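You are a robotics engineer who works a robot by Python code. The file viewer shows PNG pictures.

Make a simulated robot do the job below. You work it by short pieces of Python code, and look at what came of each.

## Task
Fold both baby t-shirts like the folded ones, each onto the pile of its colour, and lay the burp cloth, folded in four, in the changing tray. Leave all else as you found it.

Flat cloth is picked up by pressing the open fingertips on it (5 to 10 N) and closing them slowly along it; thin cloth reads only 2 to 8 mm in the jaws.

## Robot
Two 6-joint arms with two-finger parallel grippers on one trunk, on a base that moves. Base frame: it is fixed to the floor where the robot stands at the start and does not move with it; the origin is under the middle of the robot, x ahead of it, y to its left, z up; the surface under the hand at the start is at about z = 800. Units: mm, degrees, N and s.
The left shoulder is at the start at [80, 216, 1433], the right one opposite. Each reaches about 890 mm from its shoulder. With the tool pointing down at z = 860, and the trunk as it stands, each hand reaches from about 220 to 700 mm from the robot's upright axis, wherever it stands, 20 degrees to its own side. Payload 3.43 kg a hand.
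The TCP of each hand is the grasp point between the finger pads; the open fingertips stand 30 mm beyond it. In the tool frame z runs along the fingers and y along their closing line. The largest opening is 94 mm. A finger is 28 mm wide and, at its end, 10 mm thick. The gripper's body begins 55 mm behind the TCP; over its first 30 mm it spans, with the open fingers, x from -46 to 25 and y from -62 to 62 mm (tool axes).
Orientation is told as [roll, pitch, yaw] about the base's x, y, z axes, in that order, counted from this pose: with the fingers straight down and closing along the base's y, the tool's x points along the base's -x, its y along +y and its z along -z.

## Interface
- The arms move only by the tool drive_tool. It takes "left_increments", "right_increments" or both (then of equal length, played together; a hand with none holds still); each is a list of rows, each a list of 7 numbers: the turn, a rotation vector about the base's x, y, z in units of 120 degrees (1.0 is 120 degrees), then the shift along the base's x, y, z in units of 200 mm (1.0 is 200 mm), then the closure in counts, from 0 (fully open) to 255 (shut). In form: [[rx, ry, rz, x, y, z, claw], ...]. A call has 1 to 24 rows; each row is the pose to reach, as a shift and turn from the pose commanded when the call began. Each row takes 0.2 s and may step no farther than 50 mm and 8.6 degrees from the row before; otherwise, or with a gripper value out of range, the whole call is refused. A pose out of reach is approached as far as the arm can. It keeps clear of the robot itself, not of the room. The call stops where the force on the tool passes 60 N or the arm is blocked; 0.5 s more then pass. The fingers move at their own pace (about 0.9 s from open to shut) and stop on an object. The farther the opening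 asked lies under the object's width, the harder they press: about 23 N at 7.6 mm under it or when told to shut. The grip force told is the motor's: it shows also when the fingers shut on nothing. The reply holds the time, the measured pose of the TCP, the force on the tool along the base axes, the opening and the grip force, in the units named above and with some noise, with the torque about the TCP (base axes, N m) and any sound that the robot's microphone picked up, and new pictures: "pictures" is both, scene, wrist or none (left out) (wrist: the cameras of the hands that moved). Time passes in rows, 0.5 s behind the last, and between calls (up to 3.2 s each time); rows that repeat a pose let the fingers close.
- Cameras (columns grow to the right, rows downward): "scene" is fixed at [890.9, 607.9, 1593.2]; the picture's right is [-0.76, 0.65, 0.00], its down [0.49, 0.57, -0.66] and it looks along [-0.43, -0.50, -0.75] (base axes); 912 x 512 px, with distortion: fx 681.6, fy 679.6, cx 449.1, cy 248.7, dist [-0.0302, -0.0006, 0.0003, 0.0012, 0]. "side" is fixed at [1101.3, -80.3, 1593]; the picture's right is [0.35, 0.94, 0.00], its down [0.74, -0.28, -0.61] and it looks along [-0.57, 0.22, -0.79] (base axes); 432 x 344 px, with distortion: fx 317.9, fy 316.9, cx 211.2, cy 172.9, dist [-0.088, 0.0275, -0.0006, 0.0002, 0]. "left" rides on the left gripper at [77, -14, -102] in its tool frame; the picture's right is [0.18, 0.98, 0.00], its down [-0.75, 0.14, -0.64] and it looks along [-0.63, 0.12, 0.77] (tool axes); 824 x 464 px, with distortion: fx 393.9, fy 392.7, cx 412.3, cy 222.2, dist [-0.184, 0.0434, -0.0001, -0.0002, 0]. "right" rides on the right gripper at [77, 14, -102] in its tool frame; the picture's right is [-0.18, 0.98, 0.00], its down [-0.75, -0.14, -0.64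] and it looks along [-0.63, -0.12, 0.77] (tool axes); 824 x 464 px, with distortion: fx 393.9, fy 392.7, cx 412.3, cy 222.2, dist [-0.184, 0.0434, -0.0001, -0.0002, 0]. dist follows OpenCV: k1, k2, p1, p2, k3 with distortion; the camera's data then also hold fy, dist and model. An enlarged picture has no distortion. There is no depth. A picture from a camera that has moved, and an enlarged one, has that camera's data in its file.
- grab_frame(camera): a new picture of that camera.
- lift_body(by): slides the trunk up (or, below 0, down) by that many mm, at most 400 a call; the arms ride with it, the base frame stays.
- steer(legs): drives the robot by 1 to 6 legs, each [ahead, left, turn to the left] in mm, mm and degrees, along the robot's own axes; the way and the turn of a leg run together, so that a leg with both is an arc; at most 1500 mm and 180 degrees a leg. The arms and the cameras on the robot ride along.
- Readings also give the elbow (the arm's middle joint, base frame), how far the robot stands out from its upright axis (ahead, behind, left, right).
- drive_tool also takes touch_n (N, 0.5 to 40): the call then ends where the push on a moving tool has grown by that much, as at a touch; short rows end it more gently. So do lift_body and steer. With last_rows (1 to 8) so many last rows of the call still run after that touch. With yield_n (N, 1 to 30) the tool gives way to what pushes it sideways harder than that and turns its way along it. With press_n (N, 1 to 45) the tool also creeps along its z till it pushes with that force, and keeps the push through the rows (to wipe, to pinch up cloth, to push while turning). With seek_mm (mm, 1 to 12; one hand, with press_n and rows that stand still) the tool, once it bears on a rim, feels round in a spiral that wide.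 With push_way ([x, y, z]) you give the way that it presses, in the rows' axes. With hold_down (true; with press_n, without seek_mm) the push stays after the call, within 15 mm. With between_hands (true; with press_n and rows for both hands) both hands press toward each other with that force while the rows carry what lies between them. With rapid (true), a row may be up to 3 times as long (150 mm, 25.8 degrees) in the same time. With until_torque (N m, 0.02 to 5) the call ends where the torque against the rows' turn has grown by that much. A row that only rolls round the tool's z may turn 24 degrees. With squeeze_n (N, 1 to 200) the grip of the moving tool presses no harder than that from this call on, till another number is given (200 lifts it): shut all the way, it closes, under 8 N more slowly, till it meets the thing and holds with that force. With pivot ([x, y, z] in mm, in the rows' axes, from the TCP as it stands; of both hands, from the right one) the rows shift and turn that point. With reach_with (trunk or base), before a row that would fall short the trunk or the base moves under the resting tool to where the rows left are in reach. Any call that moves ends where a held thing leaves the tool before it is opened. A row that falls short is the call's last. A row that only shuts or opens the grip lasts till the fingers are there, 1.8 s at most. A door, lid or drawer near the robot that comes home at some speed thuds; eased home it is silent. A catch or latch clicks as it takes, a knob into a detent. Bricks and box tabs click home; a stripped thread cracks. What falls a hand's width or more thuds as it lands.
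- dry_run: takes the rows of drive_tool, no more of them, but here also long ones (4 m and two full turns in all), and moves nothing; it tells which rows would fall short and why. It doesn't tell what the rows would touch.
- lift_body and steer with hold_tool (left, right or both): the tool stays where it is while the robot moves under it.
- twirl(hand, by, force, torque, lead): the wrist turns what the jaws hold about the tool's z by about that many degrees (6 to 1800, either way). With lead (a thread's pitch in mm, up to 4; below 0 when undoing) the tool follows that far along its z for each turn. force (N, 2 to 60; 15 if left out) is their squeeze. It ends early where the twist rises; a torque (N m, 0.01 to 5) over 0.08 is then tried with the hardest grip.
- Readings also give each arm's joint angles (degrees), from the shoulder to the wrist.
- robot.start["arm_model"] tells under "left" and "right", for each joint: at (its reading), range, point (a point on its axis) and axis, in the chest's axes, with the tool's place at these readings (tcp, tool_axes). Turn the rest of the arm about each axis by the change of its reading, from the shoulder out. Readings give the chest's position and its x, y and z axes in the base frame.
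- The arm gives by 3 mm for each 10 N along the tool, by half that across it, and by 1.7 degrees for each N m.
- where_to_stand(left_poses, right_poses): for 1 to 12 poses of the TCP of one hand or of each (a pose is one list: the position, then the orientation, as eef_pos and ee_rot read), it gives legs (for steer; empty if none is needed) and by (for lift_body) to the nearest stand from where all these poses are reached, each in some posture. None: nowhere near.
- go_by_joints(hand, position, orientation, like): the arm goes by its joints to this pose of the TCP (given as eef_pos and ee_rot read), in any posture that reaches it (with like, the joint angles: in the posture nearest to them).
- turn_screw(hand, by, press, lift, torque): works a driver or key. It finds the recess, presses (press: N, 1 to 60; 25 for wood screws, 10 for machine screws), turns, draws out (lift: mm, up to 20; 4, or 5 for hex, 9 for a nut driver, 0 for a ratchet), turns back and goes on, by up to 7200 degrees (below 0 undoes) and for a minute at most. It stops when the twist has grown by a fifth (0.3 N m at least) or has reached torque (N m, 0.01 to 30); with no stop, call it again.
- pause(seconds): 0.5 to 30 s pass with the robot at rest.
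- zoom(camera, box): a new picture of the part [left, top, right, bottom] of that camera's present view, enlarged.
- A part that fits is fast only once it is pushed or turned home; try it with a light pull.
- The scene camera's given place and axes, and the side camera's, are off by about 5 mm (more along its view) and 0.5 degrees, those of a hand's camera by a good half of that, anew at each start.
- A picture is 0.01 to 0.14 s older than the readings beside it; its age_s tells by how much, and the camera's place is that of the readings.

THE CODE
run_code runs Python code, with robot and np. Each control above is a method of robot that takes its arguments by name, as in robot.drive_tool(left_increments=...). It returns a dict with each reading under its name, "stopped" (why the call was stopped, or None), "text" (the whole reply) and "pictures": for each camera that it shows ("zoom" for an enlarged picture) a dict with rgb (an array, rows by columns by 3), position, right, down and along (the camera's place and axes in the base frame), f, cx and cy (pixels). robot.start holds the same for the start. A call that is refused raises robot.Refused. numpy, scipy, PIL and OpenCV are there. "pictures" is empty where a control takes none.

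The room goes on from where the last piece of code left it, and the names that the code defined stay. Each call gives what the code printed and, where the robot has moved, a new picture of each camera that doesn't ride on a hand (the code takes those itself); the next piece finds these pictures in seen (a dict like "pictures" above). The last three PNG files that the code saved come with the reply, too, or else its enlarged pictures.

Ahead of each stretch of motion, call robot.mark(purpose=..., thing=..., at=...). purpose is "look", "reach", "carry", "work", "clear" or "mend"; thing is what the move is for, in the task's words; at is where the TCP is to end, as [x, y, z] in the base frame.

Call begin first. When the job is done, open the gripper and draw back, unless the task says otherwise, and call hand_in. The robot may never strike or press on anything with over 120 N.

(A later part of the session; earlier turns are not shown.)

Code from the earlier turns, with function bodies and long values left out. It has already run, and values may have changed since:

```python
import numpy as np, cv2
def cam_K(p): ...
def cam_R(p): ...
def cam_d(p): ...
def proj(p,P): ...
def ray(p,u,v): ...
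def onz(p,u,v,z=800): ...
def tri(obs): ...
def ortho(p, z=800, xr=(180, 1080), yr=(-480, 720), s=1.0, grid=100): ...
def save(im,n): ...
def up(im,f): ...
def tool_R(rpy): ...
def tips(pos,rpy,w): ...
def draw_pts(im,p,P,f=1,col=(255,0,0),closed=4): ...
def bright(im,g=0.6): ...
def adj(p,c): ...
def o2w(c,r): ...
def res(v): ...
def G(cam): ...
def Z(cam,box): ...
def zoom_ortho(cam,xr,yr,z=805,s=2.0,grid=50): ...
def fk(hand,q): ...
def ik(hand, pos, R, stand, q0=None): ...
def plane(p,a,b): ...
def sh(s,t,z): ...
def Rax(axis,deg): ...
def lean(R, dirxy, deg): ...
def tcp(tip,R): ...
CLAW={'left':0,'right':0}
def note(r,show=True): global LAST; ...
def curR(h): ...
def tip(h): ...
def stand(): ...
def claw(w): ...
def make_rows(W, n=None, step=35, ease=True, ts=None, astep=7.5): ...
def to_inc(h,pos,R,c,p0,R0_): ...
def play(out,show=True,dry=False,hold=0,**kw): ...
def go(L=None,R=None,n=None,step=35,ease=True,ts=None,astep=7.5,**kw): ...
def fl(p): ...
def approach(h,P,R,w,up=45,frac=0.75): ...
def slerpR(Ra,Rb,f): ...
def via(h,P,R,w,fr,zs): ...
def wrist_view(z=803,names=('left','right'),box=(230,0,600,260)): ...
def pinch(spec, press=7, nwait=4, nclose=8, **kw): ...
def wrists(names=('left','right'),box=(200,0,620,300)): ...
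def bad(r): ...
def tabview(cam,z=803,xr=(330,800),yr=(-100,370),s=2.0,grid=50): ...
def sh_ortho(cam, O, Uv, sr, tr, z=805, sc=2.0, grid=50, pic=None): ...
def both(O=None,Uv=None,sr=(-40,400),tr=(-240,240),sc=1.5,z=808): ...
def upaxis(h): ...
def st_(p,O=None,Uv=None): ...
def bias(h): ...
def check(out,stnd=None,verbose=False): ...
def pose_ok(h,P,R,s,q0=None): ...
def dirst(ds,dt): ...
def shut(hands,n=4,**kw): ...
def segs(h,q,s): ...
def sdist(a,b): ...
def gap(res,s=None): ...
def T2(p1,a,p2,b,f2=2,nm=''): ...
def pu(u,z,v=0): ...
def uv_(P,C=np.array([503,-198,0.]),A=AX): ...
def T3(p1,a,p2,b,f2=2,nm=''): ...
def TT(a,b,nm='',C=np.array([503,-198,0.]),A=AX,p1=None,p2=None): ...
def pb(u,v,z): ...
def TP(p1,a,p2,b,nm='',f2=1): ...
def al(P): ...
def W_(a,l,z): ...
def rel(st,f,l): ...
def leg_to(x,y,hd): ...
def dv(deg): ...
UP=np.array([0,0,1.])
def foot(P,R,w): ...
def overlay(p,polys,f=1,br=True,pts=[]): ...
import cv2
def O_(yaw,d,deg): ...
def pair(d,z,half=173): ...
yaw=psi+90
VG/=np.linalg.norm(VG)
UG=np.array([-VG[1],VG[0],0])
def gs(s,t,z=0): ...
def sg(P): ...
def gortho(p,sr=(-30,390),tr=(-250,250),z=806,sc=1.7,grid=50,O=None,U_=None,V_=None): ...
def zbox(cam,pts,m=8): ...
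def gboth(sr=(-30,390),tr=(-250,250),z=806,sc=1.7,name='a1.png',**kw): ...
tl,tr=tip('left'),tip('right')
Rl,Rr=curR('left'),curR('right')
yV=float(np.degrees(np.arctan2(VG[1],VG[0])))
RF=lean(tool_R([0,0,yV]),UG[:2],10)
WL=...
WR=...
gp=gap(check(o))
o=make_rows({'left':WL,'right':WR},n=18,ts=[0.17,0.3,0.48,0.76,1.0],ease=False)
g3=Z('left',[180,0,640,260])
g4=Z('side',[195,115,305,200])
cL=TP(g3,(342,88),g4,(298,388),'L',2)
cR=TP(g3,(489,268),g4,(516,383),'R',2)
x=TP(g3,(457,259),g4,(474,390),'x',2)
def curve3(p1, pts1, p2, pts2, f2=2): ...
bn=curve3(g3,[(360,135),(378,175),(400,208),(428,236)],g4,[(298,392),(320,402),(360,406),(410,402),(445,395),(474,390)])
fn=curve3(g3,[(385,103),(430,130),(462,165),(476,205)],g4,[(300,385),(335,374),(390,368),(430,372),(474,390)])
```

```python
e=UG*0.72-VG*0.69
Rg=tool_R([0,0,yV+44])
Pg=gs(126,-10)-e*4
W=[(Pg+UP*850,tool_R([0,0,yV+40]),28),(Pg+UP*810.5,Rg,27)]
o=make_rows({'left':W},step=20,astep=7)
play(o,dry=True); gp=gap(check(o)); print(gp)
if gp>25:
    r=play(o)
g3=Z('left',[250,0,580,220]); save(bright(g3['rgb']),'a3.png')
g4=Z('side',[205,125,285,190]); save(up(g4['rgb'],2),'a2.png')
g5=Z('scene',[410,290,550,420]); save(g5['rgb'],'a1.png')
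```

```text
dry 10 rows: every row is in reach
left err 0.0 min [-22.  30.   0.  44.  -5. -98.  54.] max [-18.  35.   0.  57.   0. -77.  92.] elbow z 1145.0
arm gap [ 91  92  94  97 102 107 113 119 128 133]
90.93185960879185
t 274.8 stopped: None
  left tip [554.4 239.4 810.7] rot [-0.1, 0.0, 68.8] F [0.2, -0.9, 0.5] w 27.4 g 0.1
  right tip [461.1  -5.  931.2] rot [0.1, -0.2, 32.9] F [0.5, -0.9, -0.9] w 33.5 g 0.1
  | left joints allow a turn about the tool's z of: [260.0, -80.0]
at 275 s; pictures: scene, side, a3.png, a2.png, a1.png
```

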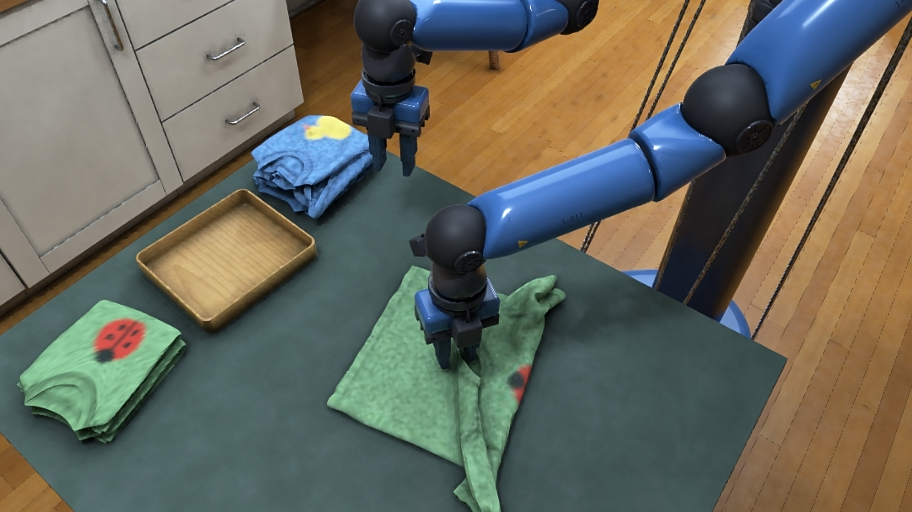

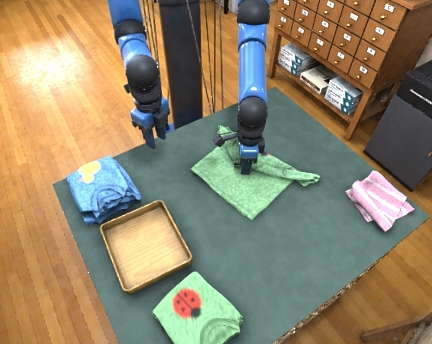

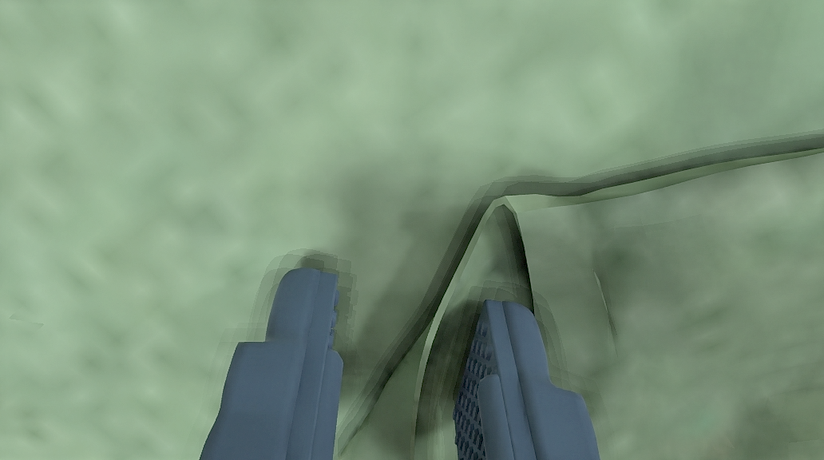

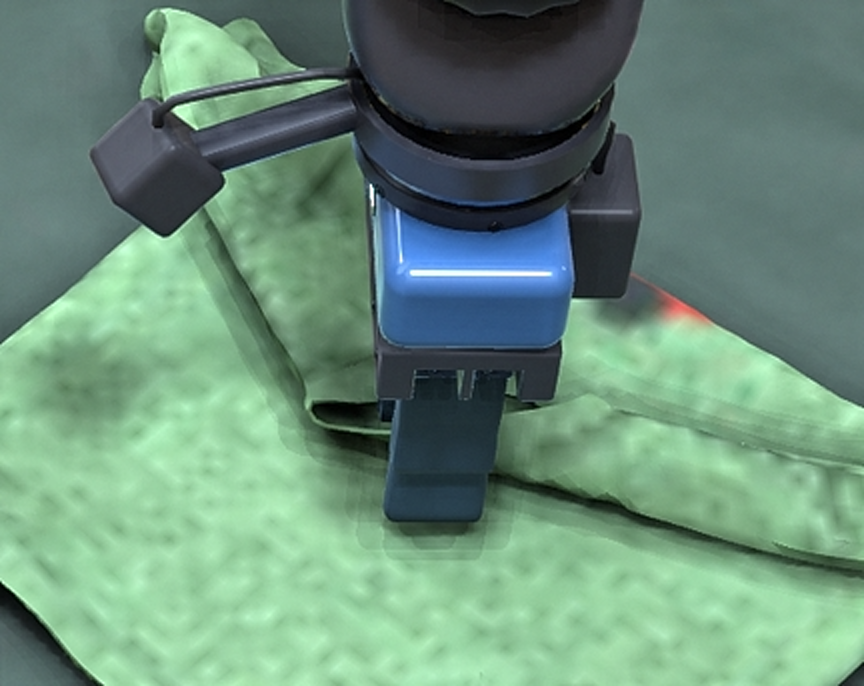

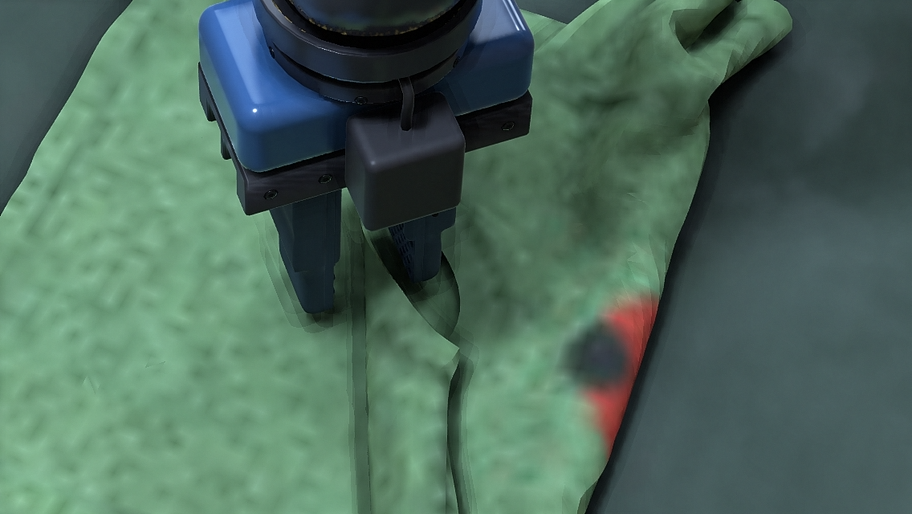

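```python
t0=tip('left')
o=make_rows({'left':[(t0+e*5-UP*2,None,0)]},n=5,ease=False)
r=play(o,hold=2)
print(CLAW)
def Rs_(yw,deg): return lean(tool_R([0,0,yw]),-UG[:2],deg)
W=[(gs(138,-11,845),Rs_(yV+40,2),None),(gs(180,-8,885),Rs_(yV+24,12),None),(gs(235,-4,897),Rs_(yV+10,27),None),(gs(288,-2,868),Rs_(yV+2,42),None),(gs(320,0,828),Rs_(yV,50),None)]
o=make_rows({'left':W},step=22,astep=6)
play(o,dry=True); gp=gap(check(o)); print(gp)
if r['left_gripper_width']>0.8 and gp>25:
    robot.mark(purpose="work", thing="turn the green t-shirt's collar out flat", at=list(map(float,tcp(W[-1][0],W[-1][1]))))
    r=play(o)
g1,g2=gboth(z=810)
g3=Z('left',[180,0,640,260]); save(bright(g3['rgb']),'a3.png')
g4=Z('side',[205,100,335,200]); save(up(g4['rgb'],2),'a2.png')
```

```text
t 276.3 stopped: None
  left tip [550.7 241.5 809.2] rot [0.0, 0.0, 68.8] F [0.8, -0.9, -0.1] w 2.0 g 23.2
  right tip [461.3  -5.2 931.1] rot [0.1, -0.2, 32.9] F [-0.5, 0.2, -0.6] w 33.5 g 0.0
  | left joints allow a turn about the tool's z of: [260.0, -80.0]
{'left': 255.0, 'right': 162.76595744680853}
dry 15 rows: every row is in reach
left err 0.0 min [-18.   1.   0.  51.   0. -91.  -8.] max [ 27.  29.   0.  95.  51. -80.  91.] elbow z 1079.0
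arm gap [129 123 125 136 153 175 199 226 255 285 314 315 315 315 315]
123.31597059114898
t 279.8 stopped: None
  left tip [479.7 417.8 828.6] rot [-50.3, -0.2, 25.1] F [0.0, 0.1, 0.2] w 1.8 g 22.9
  right tip [461.1  -5.1 931.2] rot [0.1, -0.2, 32.9] F [0.3, 0.4, 0.2] w 33.5 g 0.1
  | left joints allow a turn about the tool's z of: [160.0, -180.0]
at 280 s; pictures: scene, side, a1.png, a3.png, a2.png
```

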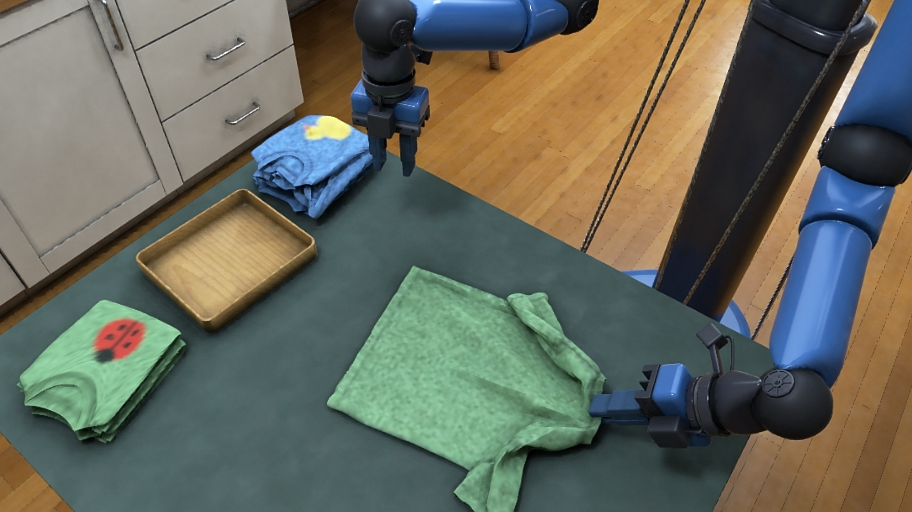

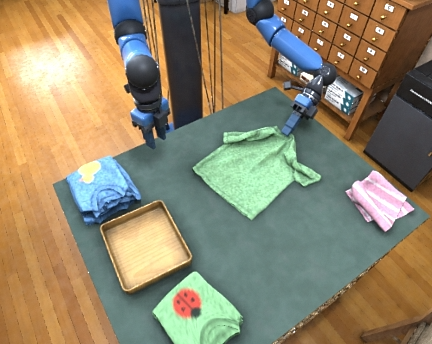

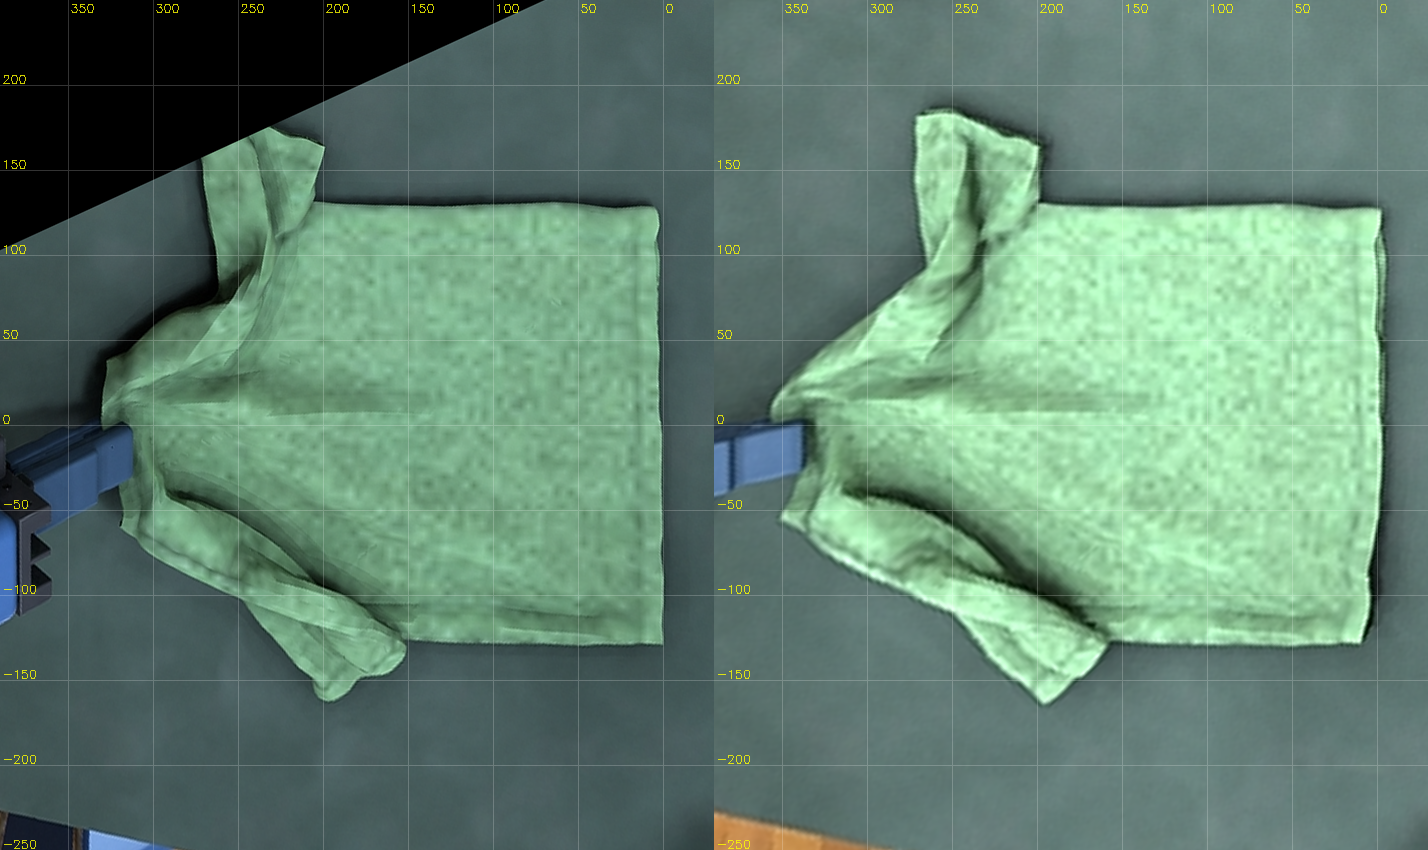

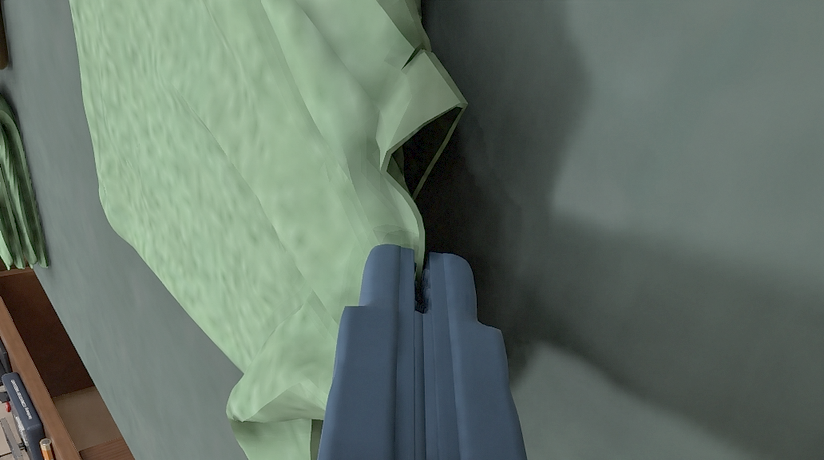

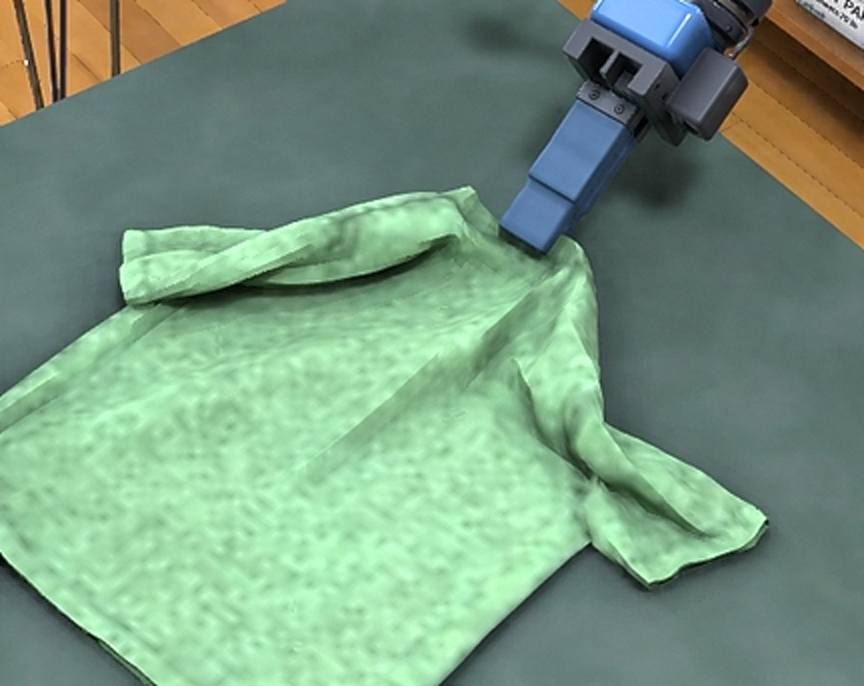

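```python
W=[(gs(327,2,819),Rs_(yV,52),None),(gs(329,2,819),Rs_(yV,52),18),(gs(362,2,826),Rs_(yV,50),22),(gs(385,15,870),Rs_(yV,38),28),(gs(365,60,925),Rs_(yV,15),34)]
o=make_rows({'left':W},n=14,ts=[0.15,0.33,0.52,0.74,1.0],ease=False)
play(o,dry=True); gp=gap(check(o)); print(gp)
robot.mark(purpose="clear", thing="green t-shirt's collar", at=list(map(float,tcp(W[-1][0],W[-1][1]))))
r=play(o)
g1,g2=gboth(z=810)
g3=Z('scene',[460,270,660,440]); save(g3['rgb'],'a3.png')
g4=Z('side',[205,105,335,205]); save(up(g4['rgb'],2),'a2.png')
```

```text
dry 14 rows: every row is in reach
left err 0.0 min [  18.    3.    0.   71.   15. -103.  -12.] max [ 34.  12.   0.  96.  53. -80.  16.] elbow z 1080.0
arm gap [315 315 315 315 315 315 315 315 315 315 315 315 315 315]
315.1846770399162
t 283.6 stopped: None
  left tip [516.5 489.4 923.1] rot [-14.7, 0.5, 24.8] F [0.2, -0.5, -0.1] w 34.1 g 0.0
  right tip [461.3  -5.1 931.1] rot [0.1, -0.2, 32.9] F [-0.5, -1.3, 0.0] w 33.5 g 0.1
  | left joints allow a turn about the tool's z of: [180.0, -150.0]
at 284 s; pictures: scene, side, a1.png, a3.png, a2.png
```

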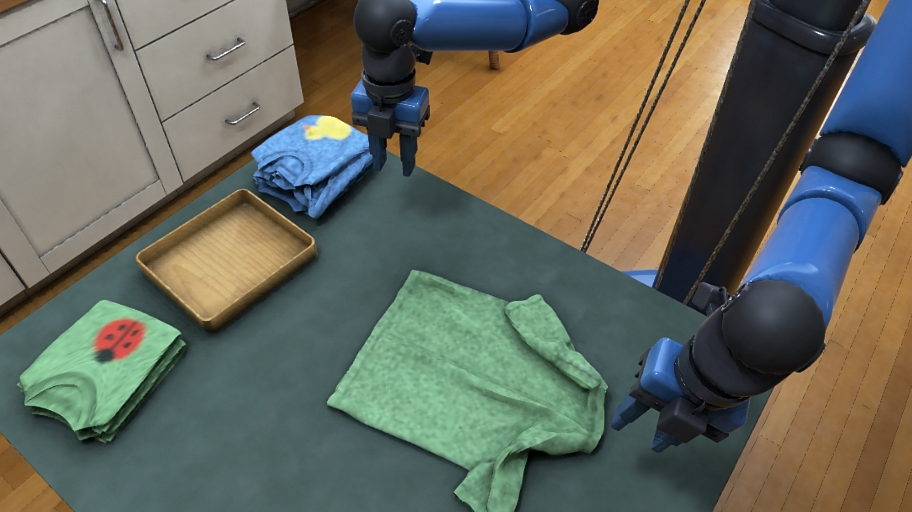

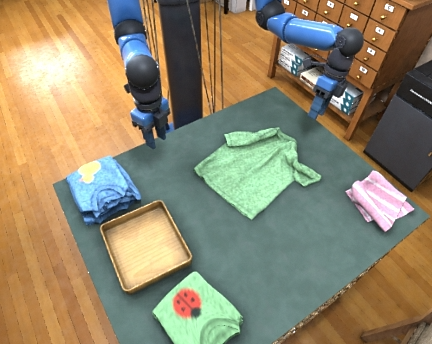

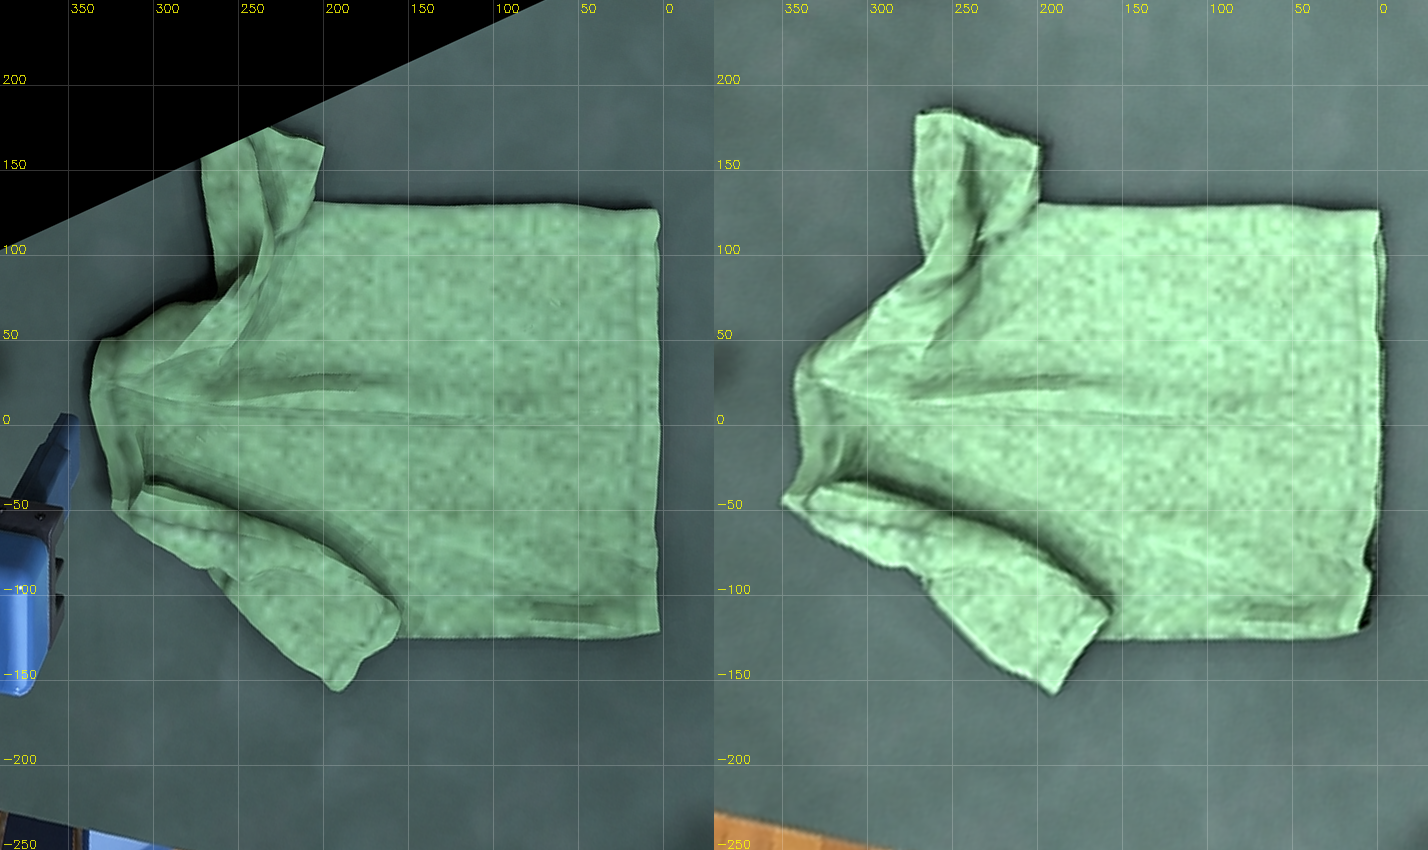

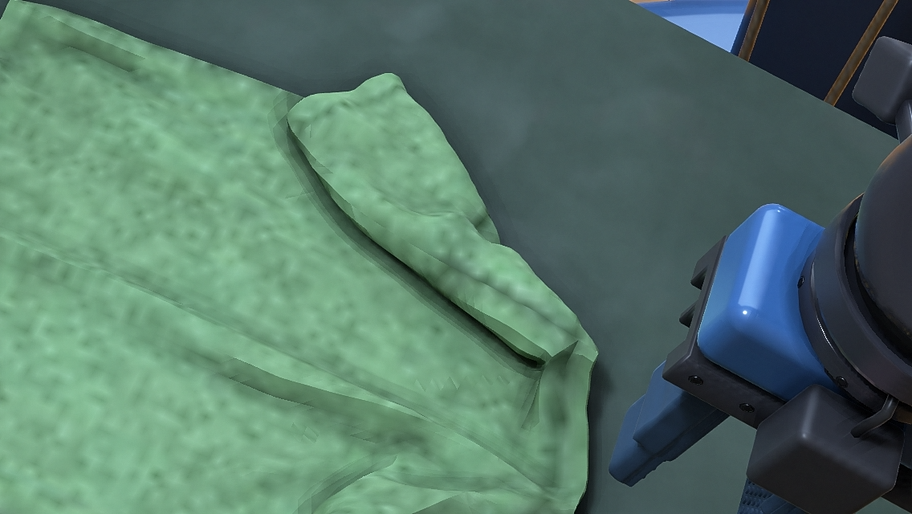

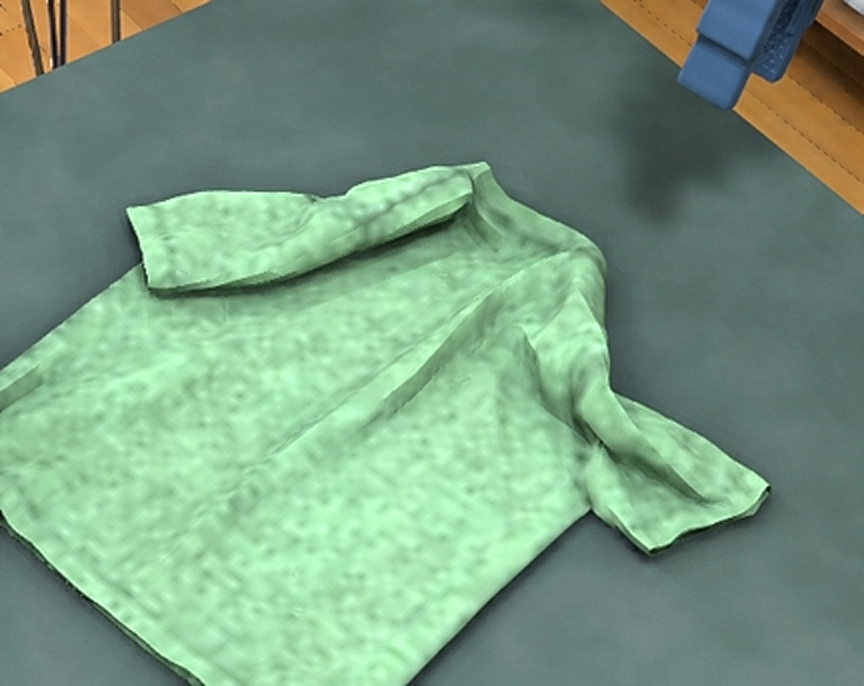

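```python
g5=Z('side',[205,105,335,205])
tL=TP(g3,(392,73),g4,(127,207),'L top',2); uL=TP(g3,(290,112),g4,(150,288),'L other',2); print(sg(tL),sg(uL))
print(sg(onz(g4,769/2,487/2,805)),sg(onz(g4,652/2,553/2,805)),sg(TP(g3,(598,353),g4,(485,163),'collar L',2)))
RLg=tool_R([0,0,yV-90]); RRg=tool_R([0,0,yV+90])
WL=[(gs(320,120,925),tool_R([0,0,-25]),32),(gs(268,178,875),RLg,32)]
WR=[(gs(80,-175,925),tool_R([0,0,52]),32),(gs(190,-152,880),tool_R([0,0,70]),32)]
o=make_rows({'left':WL,'right':WR},step=30,astep=8)
play(o,dry=True); gp=gap(check(o)); print(gp)
o2=make_rows({'left':[(gs(255,200,803),RLg,32)],'right':[(gs(250,-200,803),tool_R([0,0,85]),32)]},step=30,astep=8); print(gap(check(o2)))
```

```text
L top [391. 237. 808.] err 0.4
L other [449. 225. 812.] err 1.4
[ 192. -158.  808.] [ 156. -110.  812.]
collar L [450. 411. 836.] err 0.3
[273. 183. 805.] [202. 166. 805.] [325. -31. 836.]
dry 14 rows: every row is in reach
left err 0.0 min [   5.   14.    0.   29.    0. -104.  -65.] max [ 17.  47.   0.  93.  14. -76.  13.] elbow z 1097.0
right err 0.0 min [ -36.    9.    0.   90.    0. -110.  -39.] max [  -3.   12.    0.  101.    0. -101.  -36.] elbow z 1087.0
arm gap [315 315 315 315 302 283 260 234 211 189 167 147 134 131]
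131.22115730269934
left err 40.6 min [   5.   14.    0.   12.    0. -103.  -65.] max [ 17.  51.   0.  91.  14. -55.  12.] elbow z 1098.0
right err 0.0 min [ -46.    3.    0.   83.    0. -109.  -44.] max [ -3.  12.   0.  99.   0. -89. -37.] elbow z 1080.0
arm gap [315 315 315 315 292 264 234 208 196 194 177 165 160]
159.8910724242267
at 284 s; pictures: scene, side, 656_zoom.png
```

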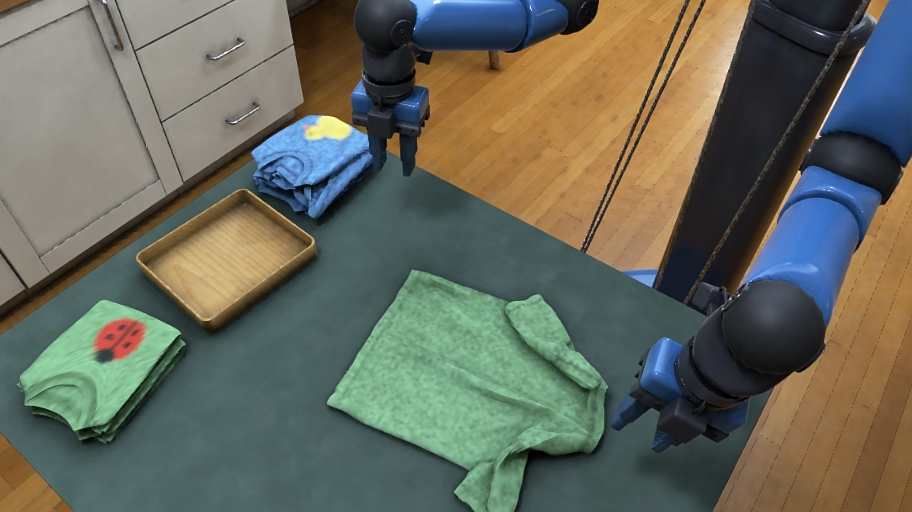

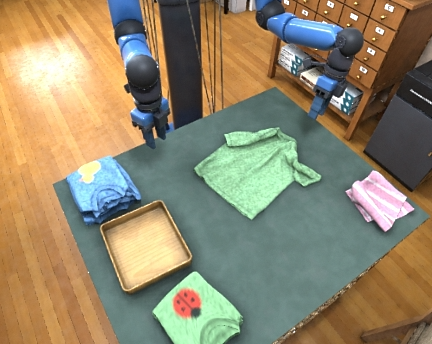

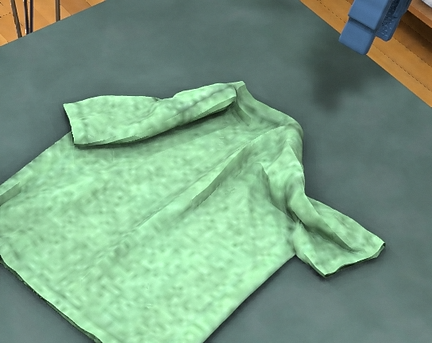

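```python
g3=Z('scene',[480,390,625,500]); save(g3['rgb'],'a1.png')
g6=Z('scene',[490,285,625,405]); save(g6['rgb'],'a2.png')
g7=G('left'); g8=G('right'); save(np.vstack([bright(g7['rgb'])[:300],bright(g8['rgb'])[:300]]),'a3.png')
```

```text
at 284 s; pictures: a1.png, a2.png, a3.png
```

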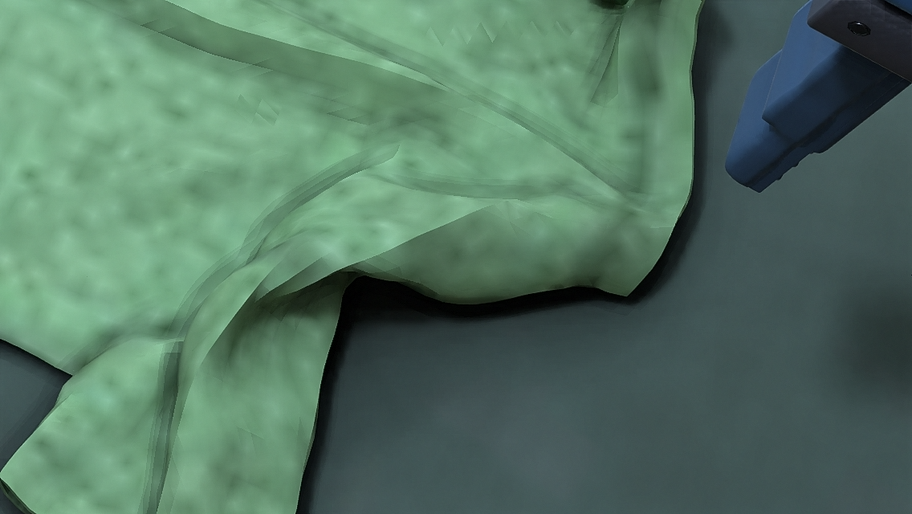

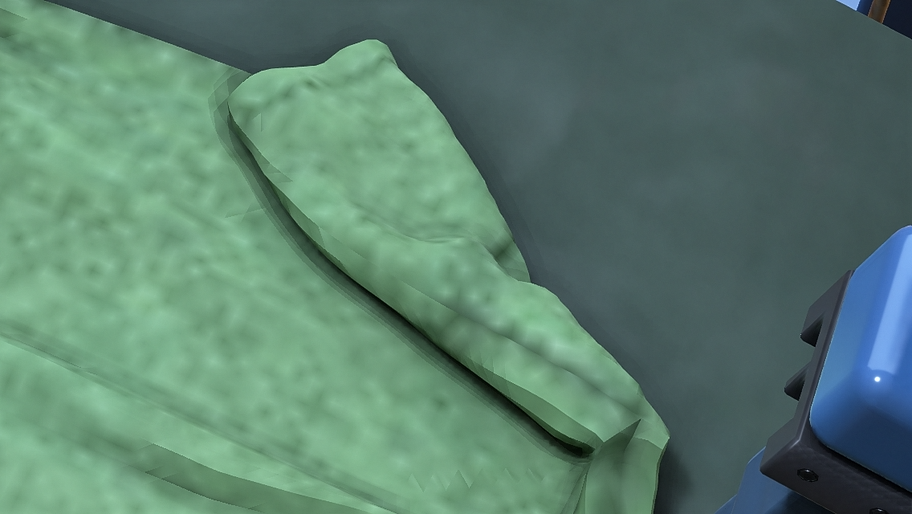

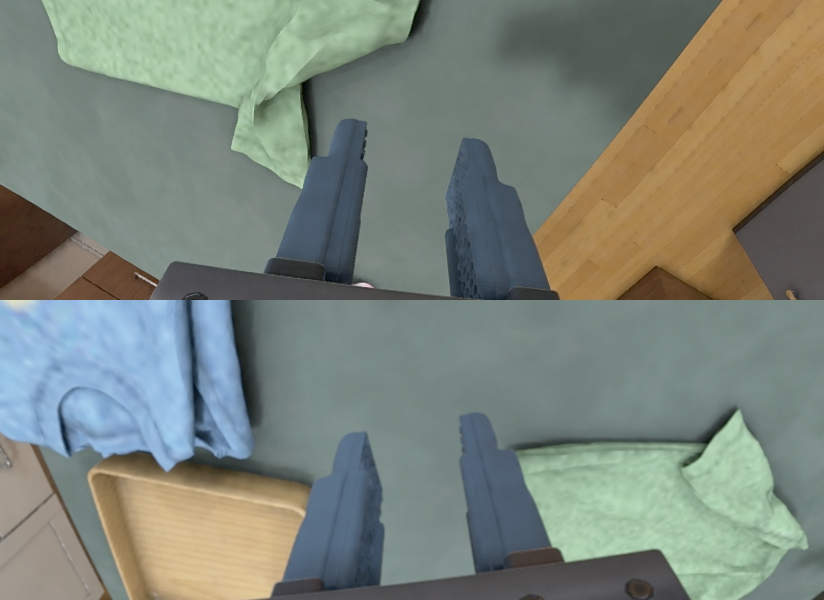

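```python
g8=Z('right',[660,95,820,275]); save(up(bright(g8['rgb']),1.5),'a1.png')
g9=Z('side',[218,122,286,160]); save(up(g9['rgb'],2),'a2.png')
g10=Z('right',[665,100,765,185]); save(up(g10['rgb'],1.2),'a3.png')
```

```text
at 284 s; pictures: a1.png, a2.png, a3.png
```

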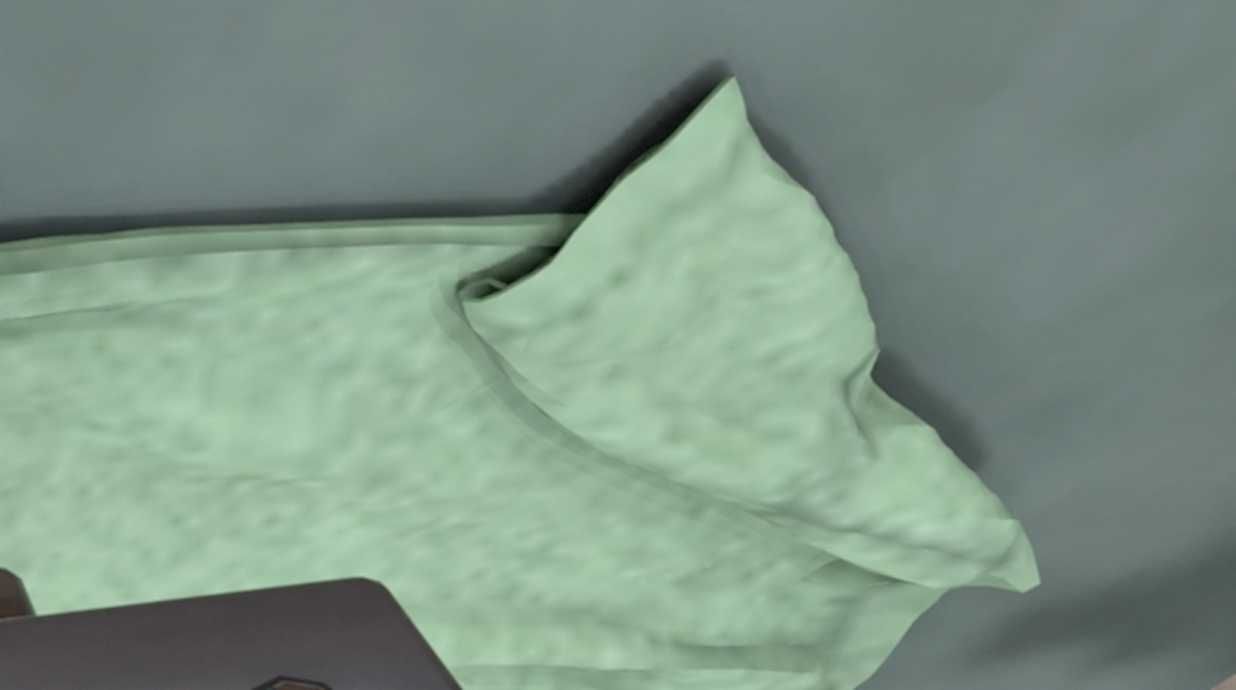

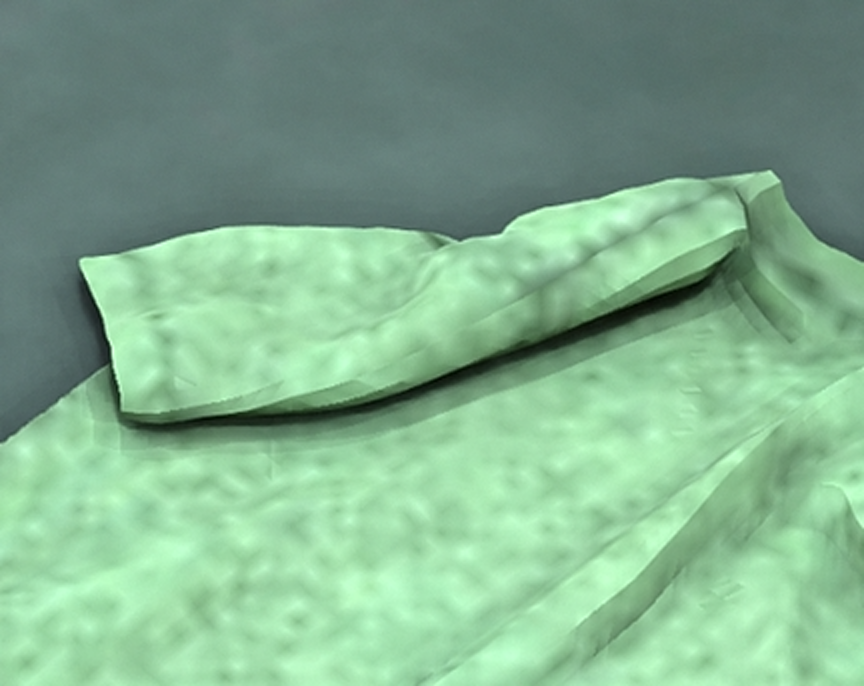

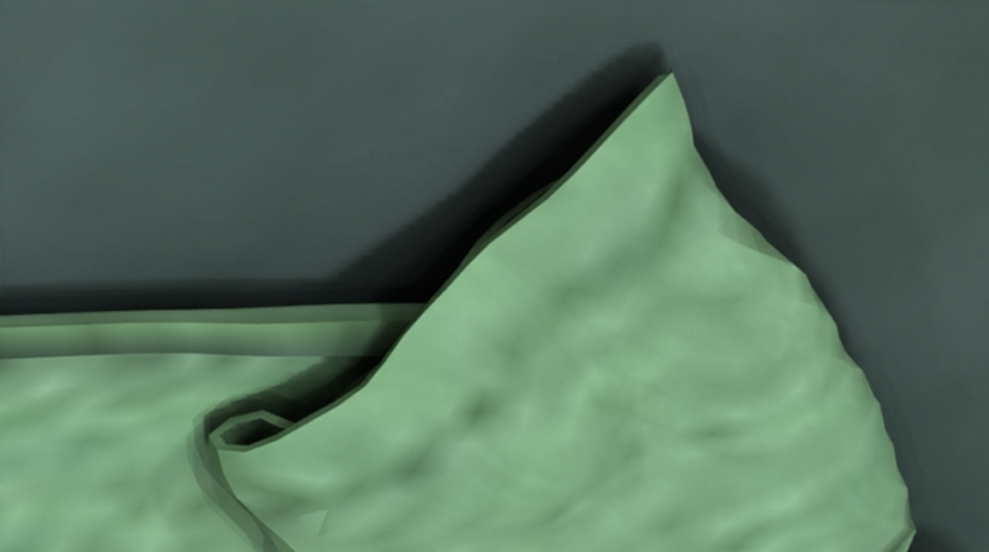

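```python
def enh(im,lo=3,hi=97,sig=2.0):
    g=cv2.GaussianBlur(im[...,1].astype(np.float32),(0,0),sig); m=(im[...,1].astype(int)-im[...,2].astype(int))>22
    a,b=np.percentile(g[m],[lo,hi]); return np.dstack([np.uint8(np.clip((g-a)/(b-a),0,1)*255)]*3)
A=gortho(g6,(130,350),(-175,-5),z=818,sc=3.6,grid=50); B=gortho(g9,(130,350),(-175,-5),z=818,sc=3.6,grid=50)
save(np.vstack([np.hstack([A,B]),np.hstack([enh(A),enh(B)])]),'a1.png')
pts=curve3(g6,[(590,448),(520,395),(440,330),(360,280),(290,200),(240,130)],g9,[(745,240),(715,272),(600,315),(480,362),(380,395),(280,415),(125,420)])
print([sg(p) for p in pts])
pts=curve3(g6,[(640,395),(580,320),(530,283),(500,225),(450,130),(400,65)],g9,[(770,172),(680,180),(520,218),(500,236),(440,236),(380,230),(240,228),(160,245),(82,260)])
print([sg(p) for p in pts])
```

```text
[array([304., -42., 797.]), array([278., -52., 796.]), array([247., -70., 787.]), array([219., -64., 807.]), array([187., -86., 804.]), array([ 163., -102.,  808.])]
[array([313., -44., 832.]), array([288., -70., 820.]), array([270., -79., 816.]), array([254., -96., 816.]), array([ 228., -126.,  816.]), array([ 202., -150.,  809.])]
at 284 s; pictures: a1.png
```

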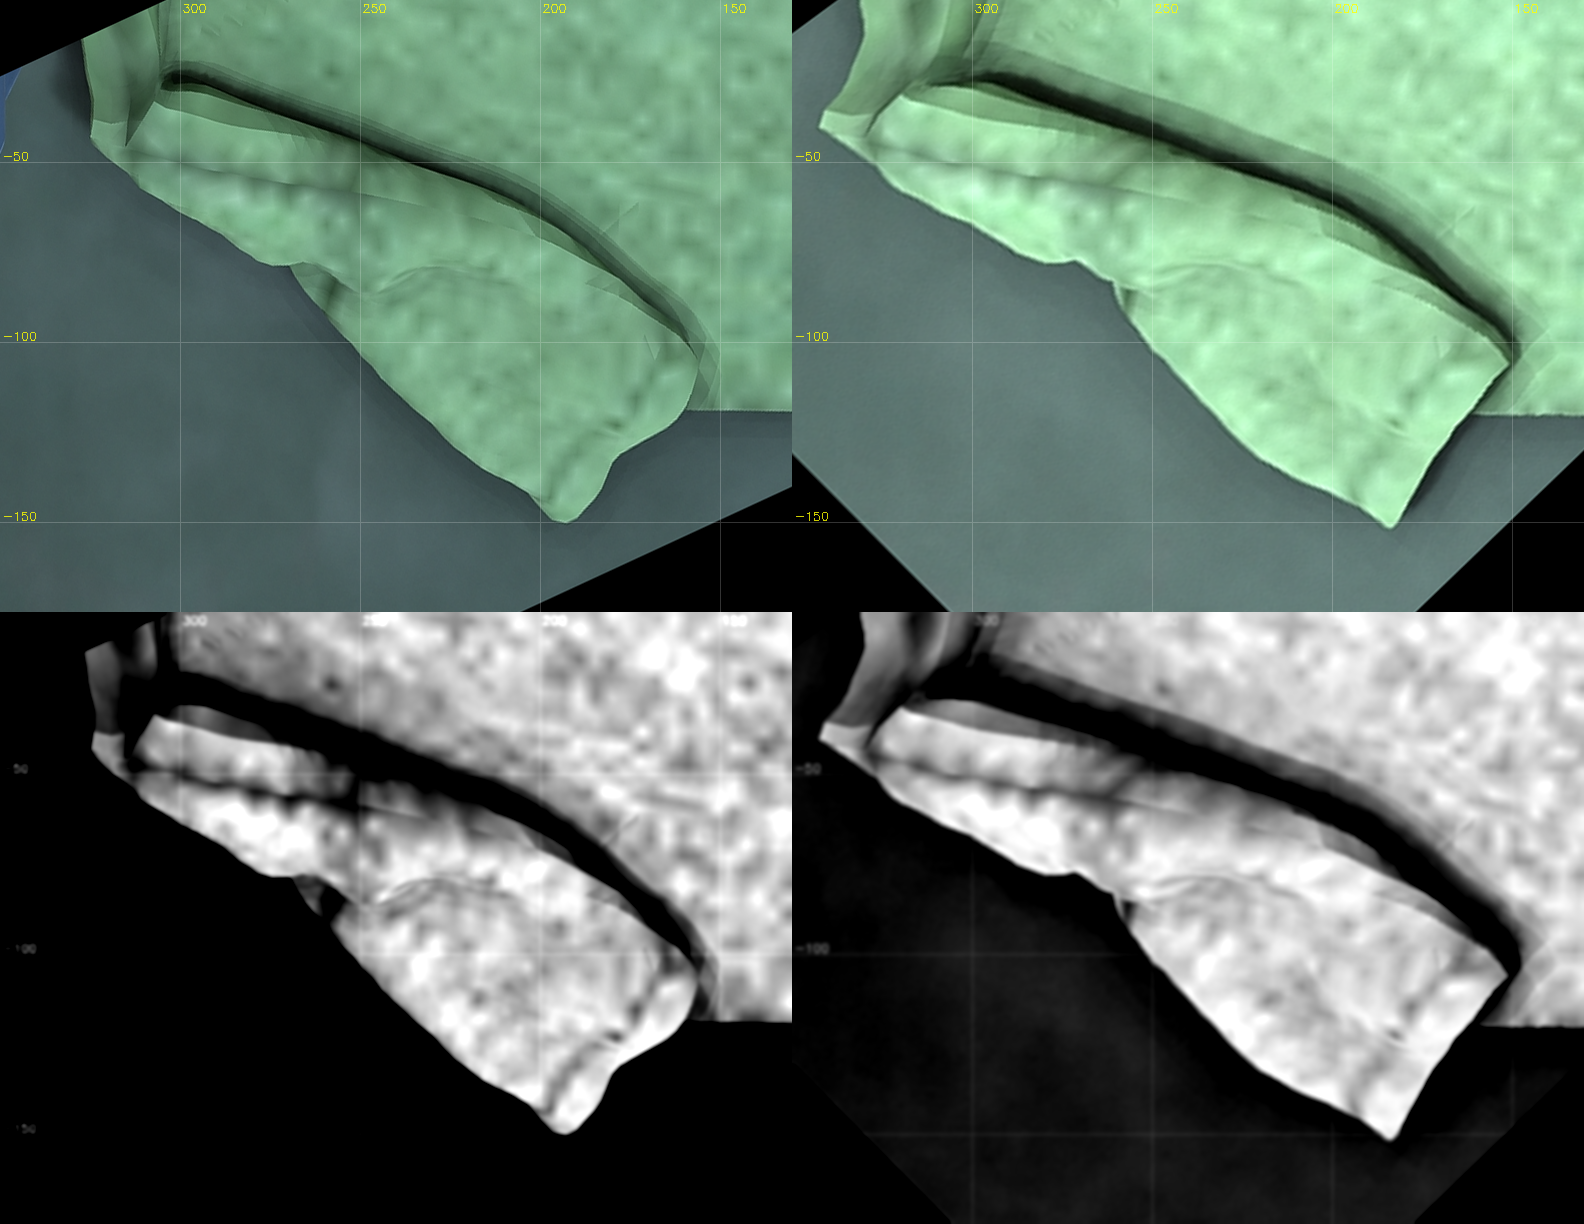

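```python
m=UG*-0.65+VG*0.76
Rg=tool_R([0,0,74])
Pg=gs(191,-83)
W=[(gs(90,-135,915),tool_R([0,0,55]),34),(Pg+UP*860,Rg,35)]
o=make_rows({'right':W},step=32,astep=7.5)
play(o,dry=True); gp=gap(check(o)); print(gp)
robot.mark(purpose="reach", thing="green t-shirt's near sleeve, to turn it out", at=list(map(float,Pg+UP*838)))
if gp>25: r=play(o)
g3=Z('right',[250,0,580,220]); save(overlay(g3,foot(Pg+UP*808,Rg,35),br=False),'a3.png')
g4=Z('scene',[470,250,640,410]); save(overlay(g4,foot(Pg+UP*808,Rg,35),br=False),'a1.png')
```

```text
dry 11 rows: every row is in reach
right err 0.0 min [ -36.   12.    0.   70.    0. -110.  -43.] max [ -4.  23.   0.  98.   0. -92. -36.] elbow z 1093.0
arm gap [315 315 314 288 262 237 212 190 170 147 135]
135.25066803808102
t 286.3 stopped: None
  left tip [516.2 489.9 923.5] rot [-14.7, 0.4, 24.8] F [0.5, -0.2, -0.3] w 34.1 g 0.0
  right tip [459.6 267.8 858.9] rot [-0.2, 0.1, 73.8] F [-1.1, 0.0, 0.2] w 34.1 g 0.1
  | right joints allow a turn about the tool's z of: [210.0, -120.0]
at 286 s; pictures: scene, side, a3.png, a1.png
```

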